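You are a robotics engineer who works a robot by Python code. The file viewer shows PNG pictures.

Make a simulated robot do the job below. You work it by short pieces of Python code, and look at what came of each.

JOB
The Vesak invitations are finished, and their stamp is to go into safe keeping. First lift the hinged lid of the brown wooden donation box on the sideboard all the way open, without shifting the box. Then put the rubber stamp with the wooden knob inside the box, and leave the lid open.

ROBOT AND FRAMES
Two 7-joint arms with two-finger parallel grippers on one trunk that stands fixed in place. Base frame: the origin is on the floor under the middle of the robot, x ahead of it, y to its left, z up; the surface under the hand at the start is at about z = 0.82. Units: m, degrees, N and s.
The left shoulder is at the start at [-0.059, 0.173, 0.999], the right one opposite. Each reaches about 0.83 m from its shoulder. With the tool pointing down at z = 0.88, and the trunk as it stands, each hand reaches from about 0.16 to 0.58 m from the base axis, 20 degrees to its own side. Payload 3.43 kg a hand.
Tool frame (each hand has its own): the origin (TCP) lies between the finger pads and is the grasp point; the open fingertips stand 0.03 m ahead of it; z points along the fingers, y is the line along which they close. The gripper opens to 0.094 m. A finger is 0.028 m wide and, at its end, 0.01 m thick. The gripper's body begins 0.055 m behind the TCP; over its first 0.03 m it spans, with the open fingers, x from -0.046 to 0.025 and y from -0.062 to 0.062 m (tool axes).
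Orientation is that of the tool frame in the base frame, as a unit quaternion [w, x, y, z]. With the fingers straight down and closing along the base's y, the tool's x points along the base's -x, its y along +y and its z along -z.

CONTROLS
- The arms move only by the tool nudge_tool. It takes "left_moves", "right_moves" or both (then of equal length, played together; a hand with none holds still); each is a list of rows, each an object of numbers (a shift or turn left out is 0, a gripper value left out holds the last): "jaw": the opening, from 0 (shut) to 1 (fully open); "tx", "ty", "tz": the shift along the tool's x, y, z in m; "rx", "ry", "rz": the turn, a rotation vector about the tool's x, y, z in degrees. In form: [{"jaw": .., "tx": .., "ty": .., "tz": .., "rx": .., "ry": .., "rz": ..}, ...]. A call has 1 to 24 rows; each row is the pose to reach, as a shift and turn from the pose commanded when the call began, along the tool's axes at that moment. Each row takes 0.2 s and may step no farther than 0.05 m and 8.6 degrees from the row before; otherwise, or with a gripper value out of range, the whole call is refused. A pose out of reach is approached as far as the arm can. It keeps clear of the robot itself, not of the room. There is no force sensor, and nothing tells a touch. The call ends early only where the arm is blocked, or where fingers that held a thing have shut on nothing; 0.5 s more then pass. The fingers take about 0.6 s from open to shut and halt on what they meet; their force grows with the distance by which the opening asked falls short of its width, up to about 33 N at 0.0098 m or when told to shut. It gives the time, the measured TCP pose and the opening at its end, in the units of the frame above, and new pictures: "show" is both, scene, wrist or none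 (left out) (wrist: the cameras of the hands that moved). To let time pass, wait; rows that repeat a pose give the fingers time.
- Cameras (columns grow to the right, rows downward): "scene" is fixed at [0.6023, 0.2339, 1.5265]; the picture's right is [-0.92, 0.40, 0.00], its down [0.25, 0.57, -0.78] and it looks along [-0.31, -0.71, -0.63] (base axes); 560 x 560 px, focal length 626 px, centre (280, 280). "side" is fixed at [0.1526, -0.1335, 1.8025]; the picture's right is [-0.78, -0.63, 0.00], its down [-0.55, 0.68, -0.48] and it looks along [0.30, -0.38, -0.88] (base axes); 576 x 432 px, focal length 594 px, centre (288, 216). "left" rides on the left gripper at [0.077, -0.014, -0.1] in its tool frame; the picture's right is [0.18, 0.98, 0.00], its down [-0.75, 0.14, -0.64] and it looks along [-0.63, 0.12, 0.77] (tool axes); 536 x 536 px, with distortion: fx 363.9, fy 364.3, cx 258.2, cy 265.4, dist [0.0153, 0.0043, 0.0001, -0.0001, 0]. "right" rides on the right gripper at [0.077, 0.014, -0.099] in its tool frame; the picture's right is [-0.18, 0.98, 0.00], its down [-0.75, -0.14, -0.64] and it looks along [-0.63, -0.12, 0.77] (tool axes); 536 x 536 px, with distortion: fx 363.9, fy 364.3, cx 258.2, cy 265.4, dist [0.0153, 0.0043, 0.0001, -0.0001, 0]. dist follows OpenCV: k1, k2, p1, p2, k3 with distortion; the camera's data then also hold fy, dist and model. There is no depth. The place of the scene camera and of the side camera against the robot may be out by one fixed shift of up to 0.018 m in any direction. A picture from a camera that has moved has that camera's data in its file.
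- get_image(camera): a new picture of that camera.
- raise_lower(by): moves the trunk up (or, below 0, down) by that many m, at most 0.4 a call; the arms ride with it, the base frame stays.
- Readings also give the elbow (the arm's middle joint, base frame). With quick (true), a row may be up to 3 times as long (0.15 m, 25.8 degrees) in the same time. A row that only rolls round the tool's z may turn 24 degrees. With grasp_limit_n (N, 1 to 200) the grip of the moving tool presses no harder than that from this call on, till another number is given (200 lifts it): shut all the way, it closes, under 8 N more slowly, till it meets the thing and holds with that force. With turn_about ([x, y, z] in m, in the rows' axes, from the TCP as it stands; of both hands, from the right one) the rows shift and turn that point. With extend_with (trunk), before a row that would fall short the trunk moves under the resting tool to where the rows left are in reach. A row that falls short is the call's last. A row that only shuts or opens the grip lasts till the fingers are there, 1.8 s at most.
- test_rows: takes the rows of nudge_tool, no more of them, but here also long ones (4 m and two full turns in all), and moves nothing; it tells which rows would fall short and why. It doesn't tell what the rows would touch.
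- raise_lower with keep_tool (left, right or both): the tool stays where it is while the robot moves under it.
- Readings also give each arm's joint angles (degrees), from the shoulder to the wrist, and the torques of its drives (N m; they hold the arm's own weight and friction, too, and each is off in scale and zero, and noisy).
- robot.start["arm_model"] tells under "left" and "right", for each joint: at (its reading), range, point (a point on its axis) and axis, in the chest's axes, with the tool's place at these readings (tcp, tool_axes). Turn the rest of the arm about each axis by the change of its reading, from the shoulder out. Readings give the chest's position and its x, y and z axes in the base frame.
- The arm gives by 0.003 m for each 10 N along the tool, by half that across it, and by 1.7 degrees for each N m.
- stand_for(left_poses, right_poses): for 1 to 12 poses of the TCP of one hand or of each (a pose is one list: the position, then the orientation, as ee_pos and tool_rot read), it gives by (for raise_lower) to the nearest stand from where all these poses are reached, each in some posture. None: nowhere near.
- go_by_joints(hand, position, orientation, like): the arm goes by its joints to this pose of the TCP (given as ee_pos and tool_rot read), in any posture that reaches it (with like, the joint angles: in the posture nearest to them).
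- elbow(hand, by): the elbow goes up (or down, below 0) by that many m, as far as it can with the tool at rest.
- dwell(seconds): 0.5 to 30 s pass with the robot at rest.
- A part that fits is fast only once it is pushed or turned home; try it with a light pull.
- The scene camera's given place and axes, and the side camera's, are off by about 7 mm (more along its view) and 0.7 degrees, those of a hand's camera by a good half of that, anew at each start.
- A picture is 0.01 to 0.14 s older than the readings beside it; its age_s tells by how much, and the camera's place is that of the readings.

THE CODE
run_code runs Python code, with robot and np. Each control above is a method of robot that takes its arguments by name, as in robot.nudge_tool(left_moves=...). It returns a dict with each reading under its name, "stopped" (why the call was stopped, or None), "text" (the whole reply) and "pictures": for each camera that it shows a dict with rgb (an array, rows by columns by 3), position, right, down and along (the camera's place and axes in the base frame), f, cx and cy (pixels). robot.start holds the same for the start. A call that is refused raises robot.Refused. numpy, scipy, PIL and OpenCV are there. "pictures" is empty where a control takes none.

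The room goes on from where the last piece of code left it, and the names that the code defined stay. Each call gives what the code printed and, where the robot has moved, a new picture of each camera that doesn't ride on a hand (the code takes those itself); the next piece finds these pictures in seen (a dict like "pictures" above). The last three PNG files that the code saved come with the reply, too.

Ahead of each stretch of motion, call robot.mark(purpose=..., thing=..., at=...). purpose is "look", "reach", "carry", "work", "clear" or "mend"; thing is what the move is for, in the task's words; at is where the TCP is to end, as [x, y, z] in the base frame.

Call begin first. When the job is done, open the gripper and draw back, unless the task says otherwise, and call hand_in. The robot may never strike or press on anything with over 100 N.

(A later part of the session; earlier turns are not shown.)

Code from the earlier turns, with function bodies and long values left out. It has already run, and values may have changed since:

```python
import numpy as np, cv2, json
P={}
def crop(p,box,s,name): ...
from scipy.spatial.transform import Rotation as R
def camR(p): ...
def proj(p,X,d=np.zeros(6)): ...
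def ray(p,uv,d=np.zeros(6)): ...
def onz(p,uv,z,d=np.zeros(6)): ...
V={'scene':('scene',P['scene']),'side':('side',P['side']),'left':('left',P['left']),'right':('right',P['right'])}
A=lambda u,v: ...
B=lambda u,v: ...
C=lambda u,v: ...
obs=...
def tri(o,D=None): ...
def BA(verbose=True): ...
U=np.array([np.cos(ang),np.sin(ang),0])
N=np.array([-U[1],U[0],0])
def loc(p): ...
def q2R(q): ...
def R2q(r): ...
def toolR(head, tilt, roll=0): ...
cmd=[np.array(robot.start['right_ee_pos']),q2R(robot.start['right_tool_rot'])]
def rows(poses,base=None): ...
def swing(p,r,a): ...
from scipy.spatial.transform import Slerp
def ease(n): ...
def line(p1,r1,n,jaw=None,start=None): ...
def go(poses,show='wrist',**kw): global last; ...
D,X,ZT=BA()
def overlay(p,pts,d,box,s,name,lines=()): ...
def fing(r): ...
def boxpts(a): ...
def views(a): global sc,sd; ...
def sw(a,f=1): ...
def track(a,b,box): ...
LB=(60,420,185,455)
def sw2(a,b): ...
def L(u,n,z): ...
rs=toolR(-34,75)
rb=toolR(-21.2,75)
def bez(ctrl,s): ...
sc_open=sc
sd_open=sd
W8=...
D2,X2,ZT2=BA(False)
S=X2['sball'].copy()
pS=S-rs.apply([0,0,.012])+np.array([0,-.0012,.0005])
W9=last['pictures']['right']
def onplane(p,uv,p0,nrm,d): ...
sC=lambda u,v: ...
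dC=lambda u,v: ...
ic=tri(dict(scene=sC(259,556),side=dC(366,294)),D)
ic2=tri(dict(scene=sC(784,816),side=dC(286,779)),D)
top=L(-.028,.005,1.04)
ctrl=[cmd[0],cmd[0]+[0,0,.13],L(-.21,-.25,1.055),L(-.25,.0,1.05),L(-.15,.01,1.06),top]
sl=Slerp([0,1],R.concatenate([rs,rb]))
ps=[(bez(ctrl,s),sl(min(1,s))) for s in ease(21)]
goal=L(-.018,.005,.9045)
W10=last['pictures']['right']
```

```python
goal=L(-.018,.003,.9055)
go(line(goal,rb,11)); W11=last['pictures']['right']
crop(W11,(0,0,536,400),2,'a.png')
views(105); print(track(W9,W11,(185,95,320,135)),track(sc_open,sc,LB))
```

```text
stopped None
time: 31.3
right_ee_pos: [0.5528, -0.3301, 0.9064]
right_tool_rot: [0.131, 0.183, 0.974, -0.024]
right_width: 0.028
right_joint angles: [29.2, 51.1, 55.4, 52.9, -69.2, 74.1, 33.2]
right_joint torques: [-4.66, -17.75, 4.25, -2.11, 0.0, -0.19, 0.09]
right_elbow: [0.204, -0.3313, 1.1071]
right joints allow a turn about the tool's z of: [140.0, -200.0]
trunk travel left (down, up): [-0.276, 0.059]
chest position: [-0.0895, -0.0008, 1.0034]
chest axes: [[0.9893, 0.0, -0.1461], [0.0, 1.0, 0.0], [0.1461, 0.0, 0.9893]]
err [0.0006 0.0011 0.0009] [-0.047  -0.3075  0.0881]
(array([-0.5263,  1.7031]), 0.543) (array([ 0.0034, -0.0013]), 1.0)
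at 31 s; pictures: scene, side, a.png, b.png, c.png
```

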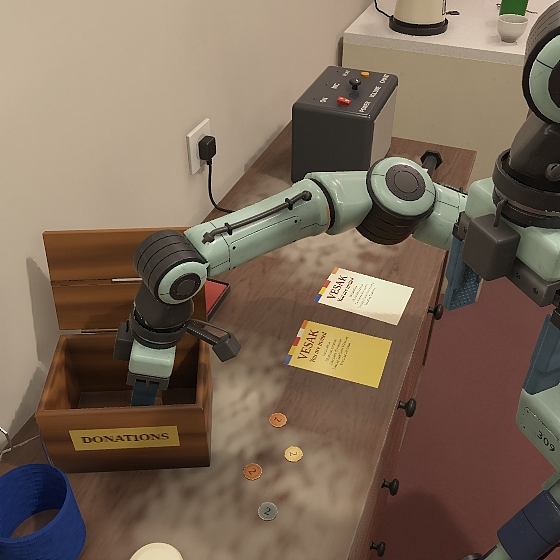

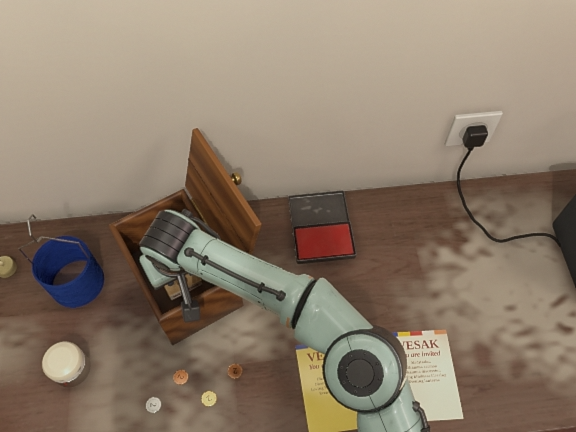

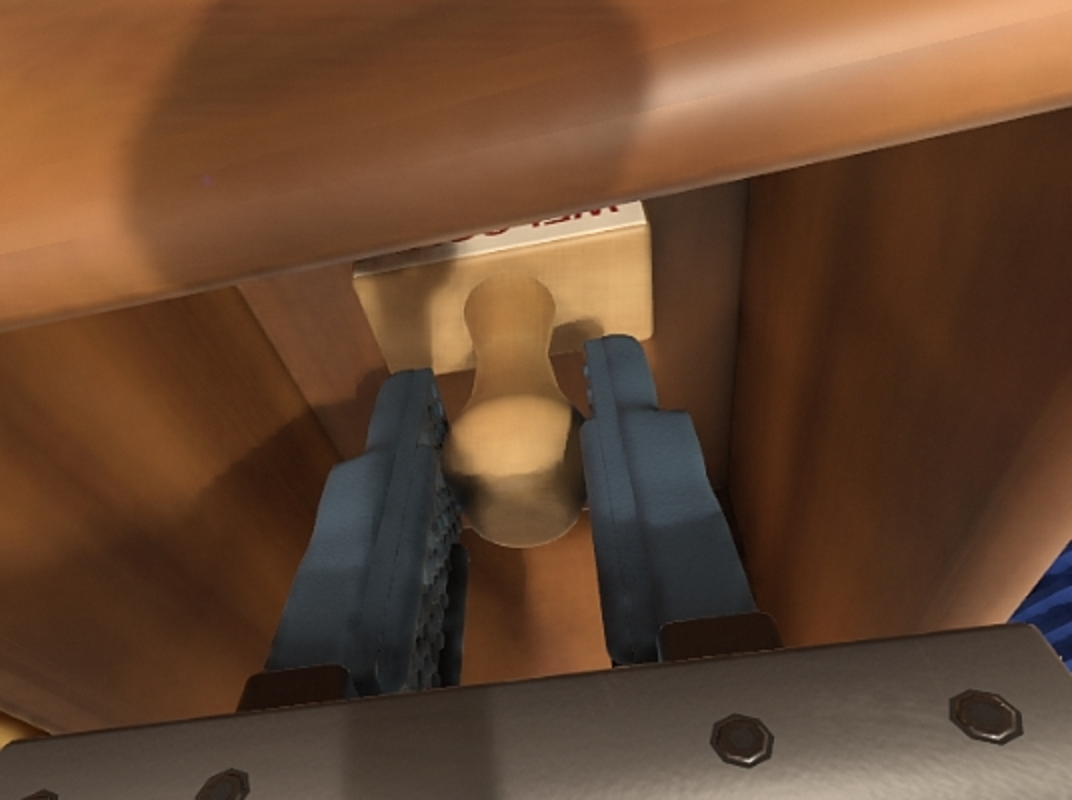

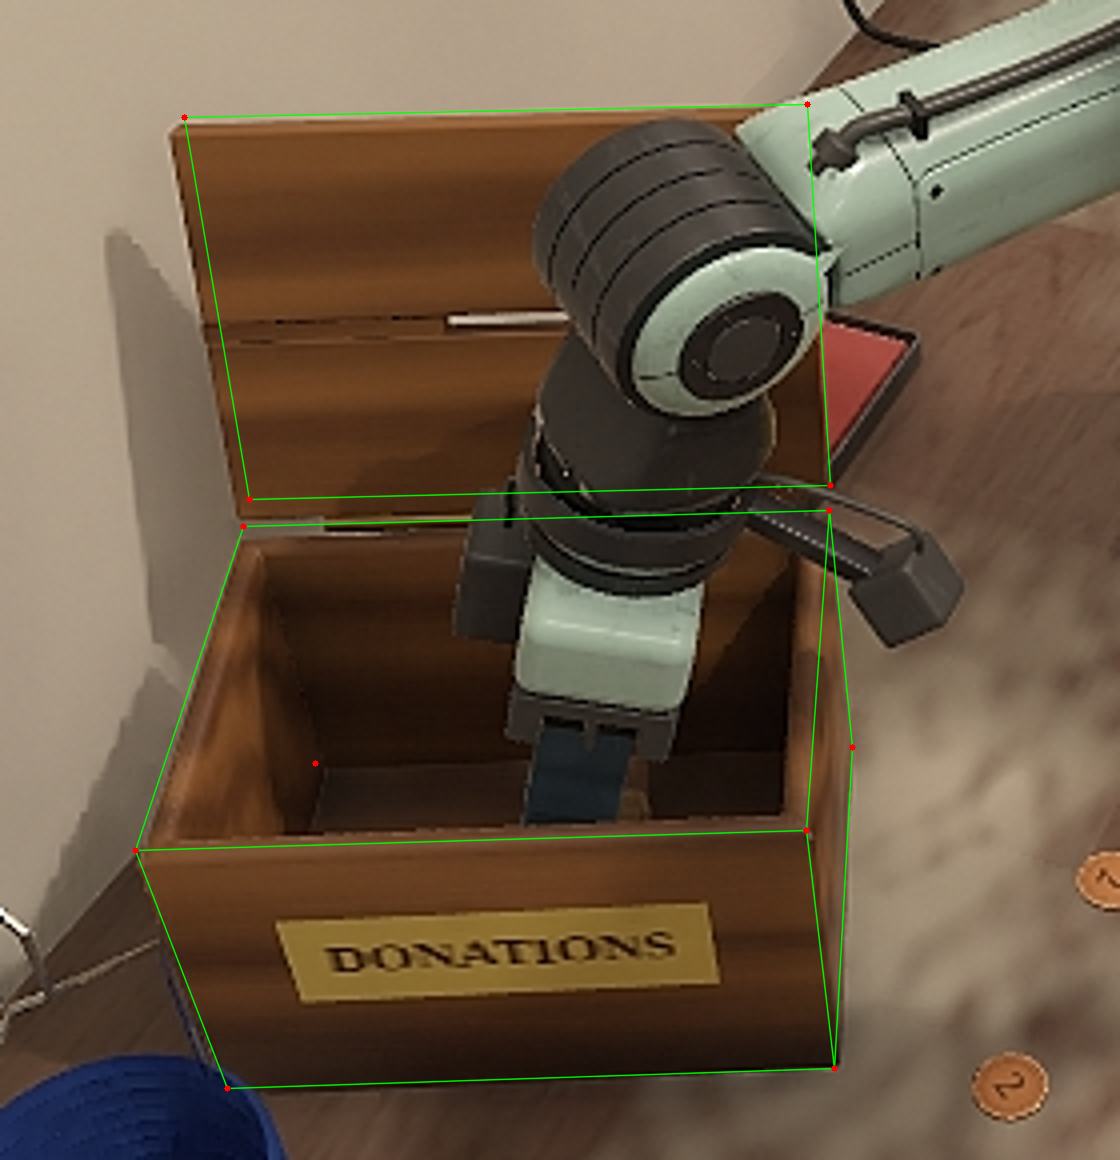

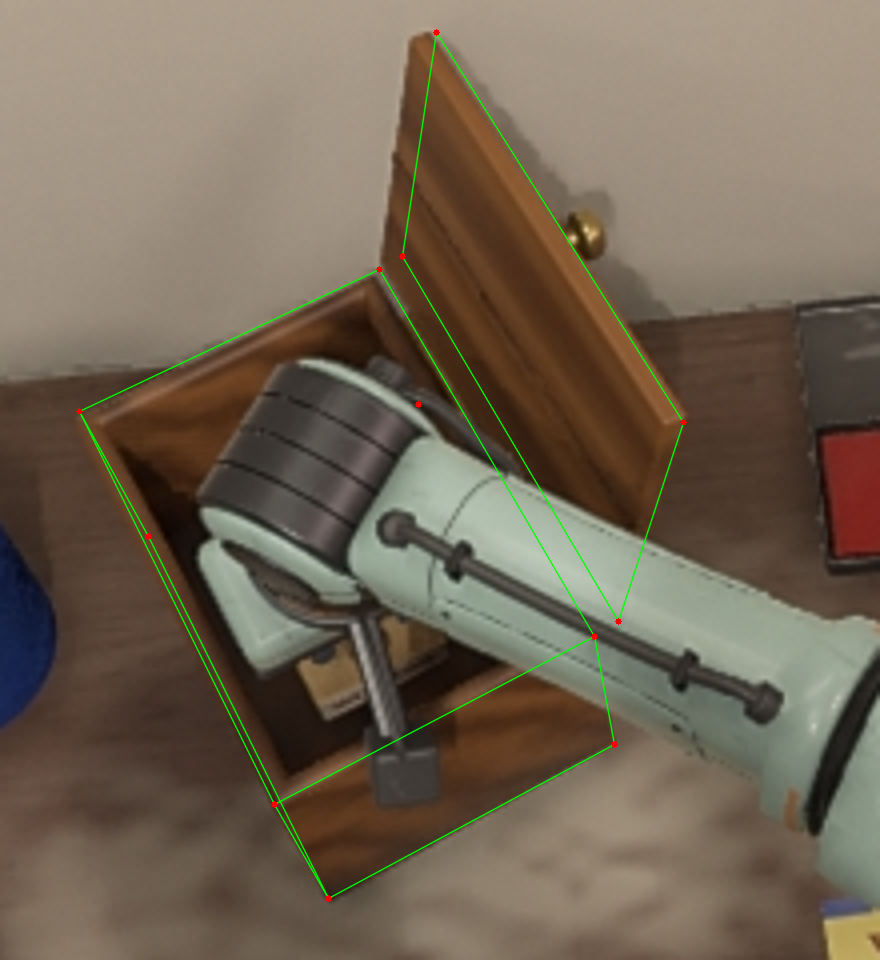

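```python
p0=cmd[0]-[0,0,.0007]
end=L(-.19,-.01,1.10)
ctrl=[p0,p0+[0,0,.08]-.005*U,L(-.04,.003,1.08),end]
ps=[(p0,rb,0.37),(p0,rb,0.5)]+[(bez(ctrl,s),rb,0.5+0.5*np.clip((s-.45)/.5,0,1)) for s in ease(13)]
for p in ps: print(loc(p[0]),p[2])
t=robot.test_rows(right_moves=rows(ps))['text']; print(t)
if 'every row' in t:
    robot.mark(purpose='clear',thing='rubber stamp',at=list(map(float,end)))
    go(ps); crop(last['pictures']['right'],(0,0,536,400),2,'a.png')
    views(105); print(track(sc_open,sc,LB),track(P['scene'],sc,LB))
```

```text
[-0.018   0.003   0.9048] 0.37
[-0.018   0.003   0.9048] 0.5
[-0.0183  0.003   0.9089] 0.5
[-0.0191  0.003   0.9203] 0.5
[-0.021   0.003   0.9379] 0.5
[-0.0246  0.0029  0.9603] 0.5
[-0.0312  0.0025  0.9857] 0.5
[-0.0422  0.0019  1.0121] 0.5
[-0.0585  0.0007  1.0371] 0.6075785161583978
[-0.0806 -0.0009  1.0589] 0.7200045516613565
[-0.1074 -0.003   1.076 ] 0.8242375967228037
[-0.1362 -0.0054  1.088 ] 0.9148156577150659
[-0.1629 -0.0077  1.0953] 0.9862767410104689
[-0.1825 -0.0094  1.0989] 1.0
[-0.19 -0.01  1.1 ] 1.0
every row is in reach
stopped None
time: 35.2
right_ee_pos: [0.3861, -0.279, 1.0994]
right_tool_rot: [0.13, 0.183, 0.974, -0.024]
right_width: 0.092
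right_joint angles: [60.7, 11.0, 78.6, 85.4, -41.4, 77.8, 37.5]
right_joint torques: [-2.94, -10.63, 4.23, -5.01, -0.08, -0.24, -0.01]
right_elbow: [0.0445, -0.3204, 1.2693]
right joints allow a turn about the tool's z of: [140.0, -220.0]
trunk travel left (down, up): [-0.276, 0.059]
chest position: [-0.0894, -0.0008, 1.0036]
chest axes: [[0.9893, 0.0, -0.1461], [0.0, 1.0, 0.0], [0.1461, 0.0, 0.9893]]
err [-0.001   0.0021 -0.0006] [-0.0261 -0.1958  0.0853]
(array([-0.0204, -0.0176]), 1.0) (array([1.501 , 0.7146]), 0.984)
at 35 s; pictures: scene, side, a.png, b.png, c.png
```

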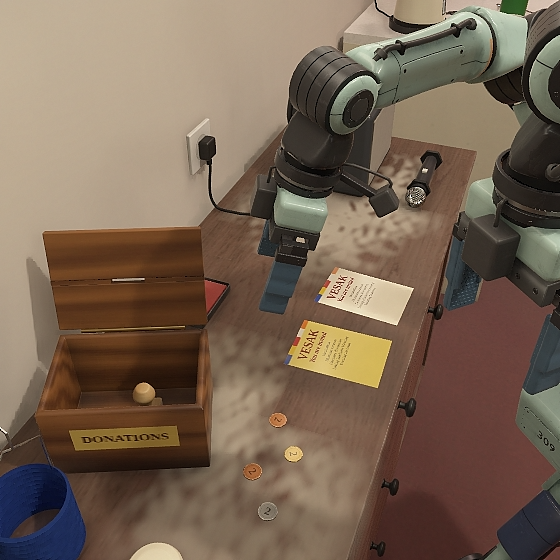

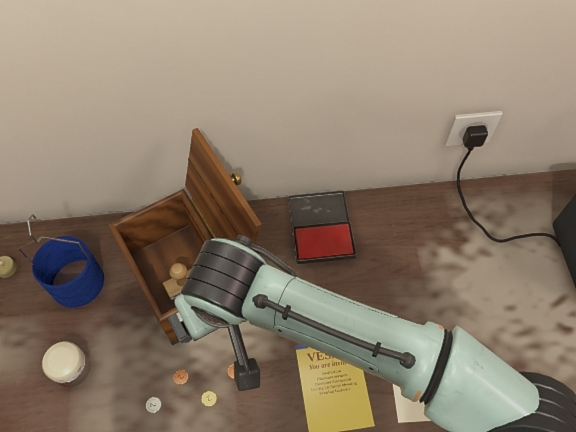

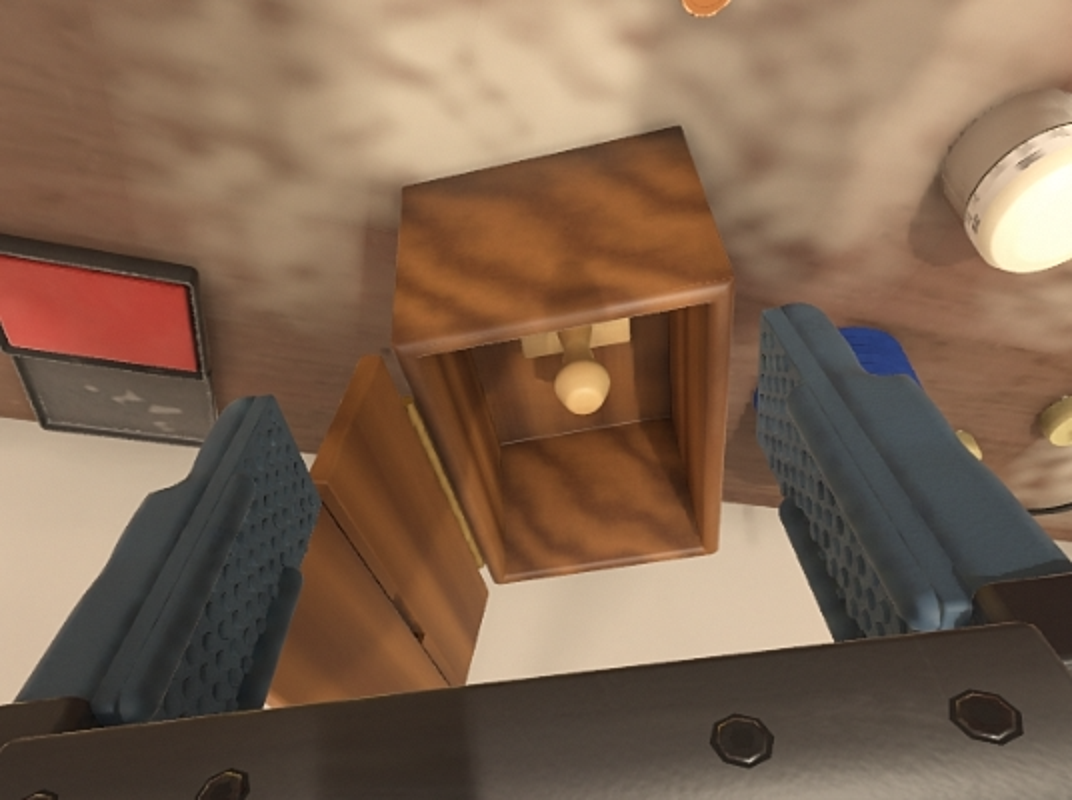

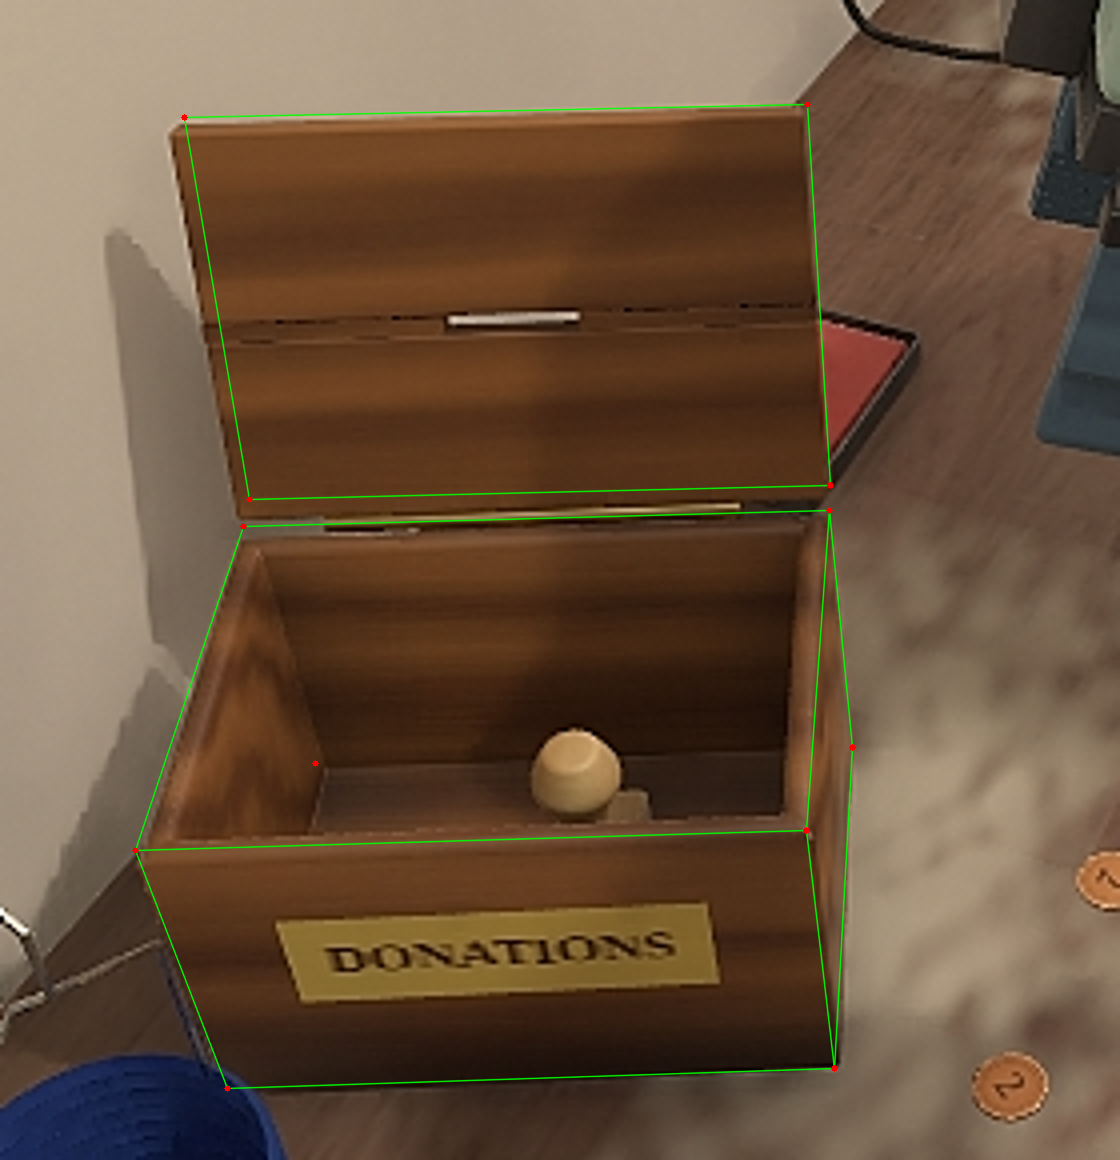

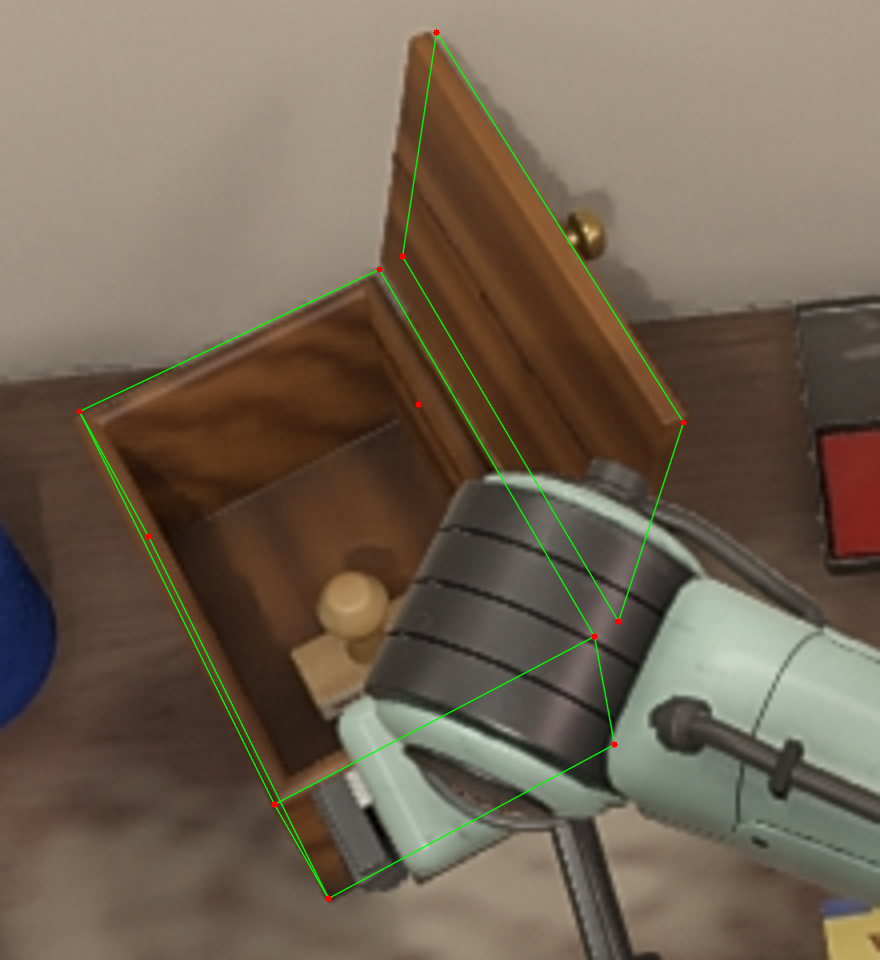

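Request:
hand_in()

```text
Handed in.
```

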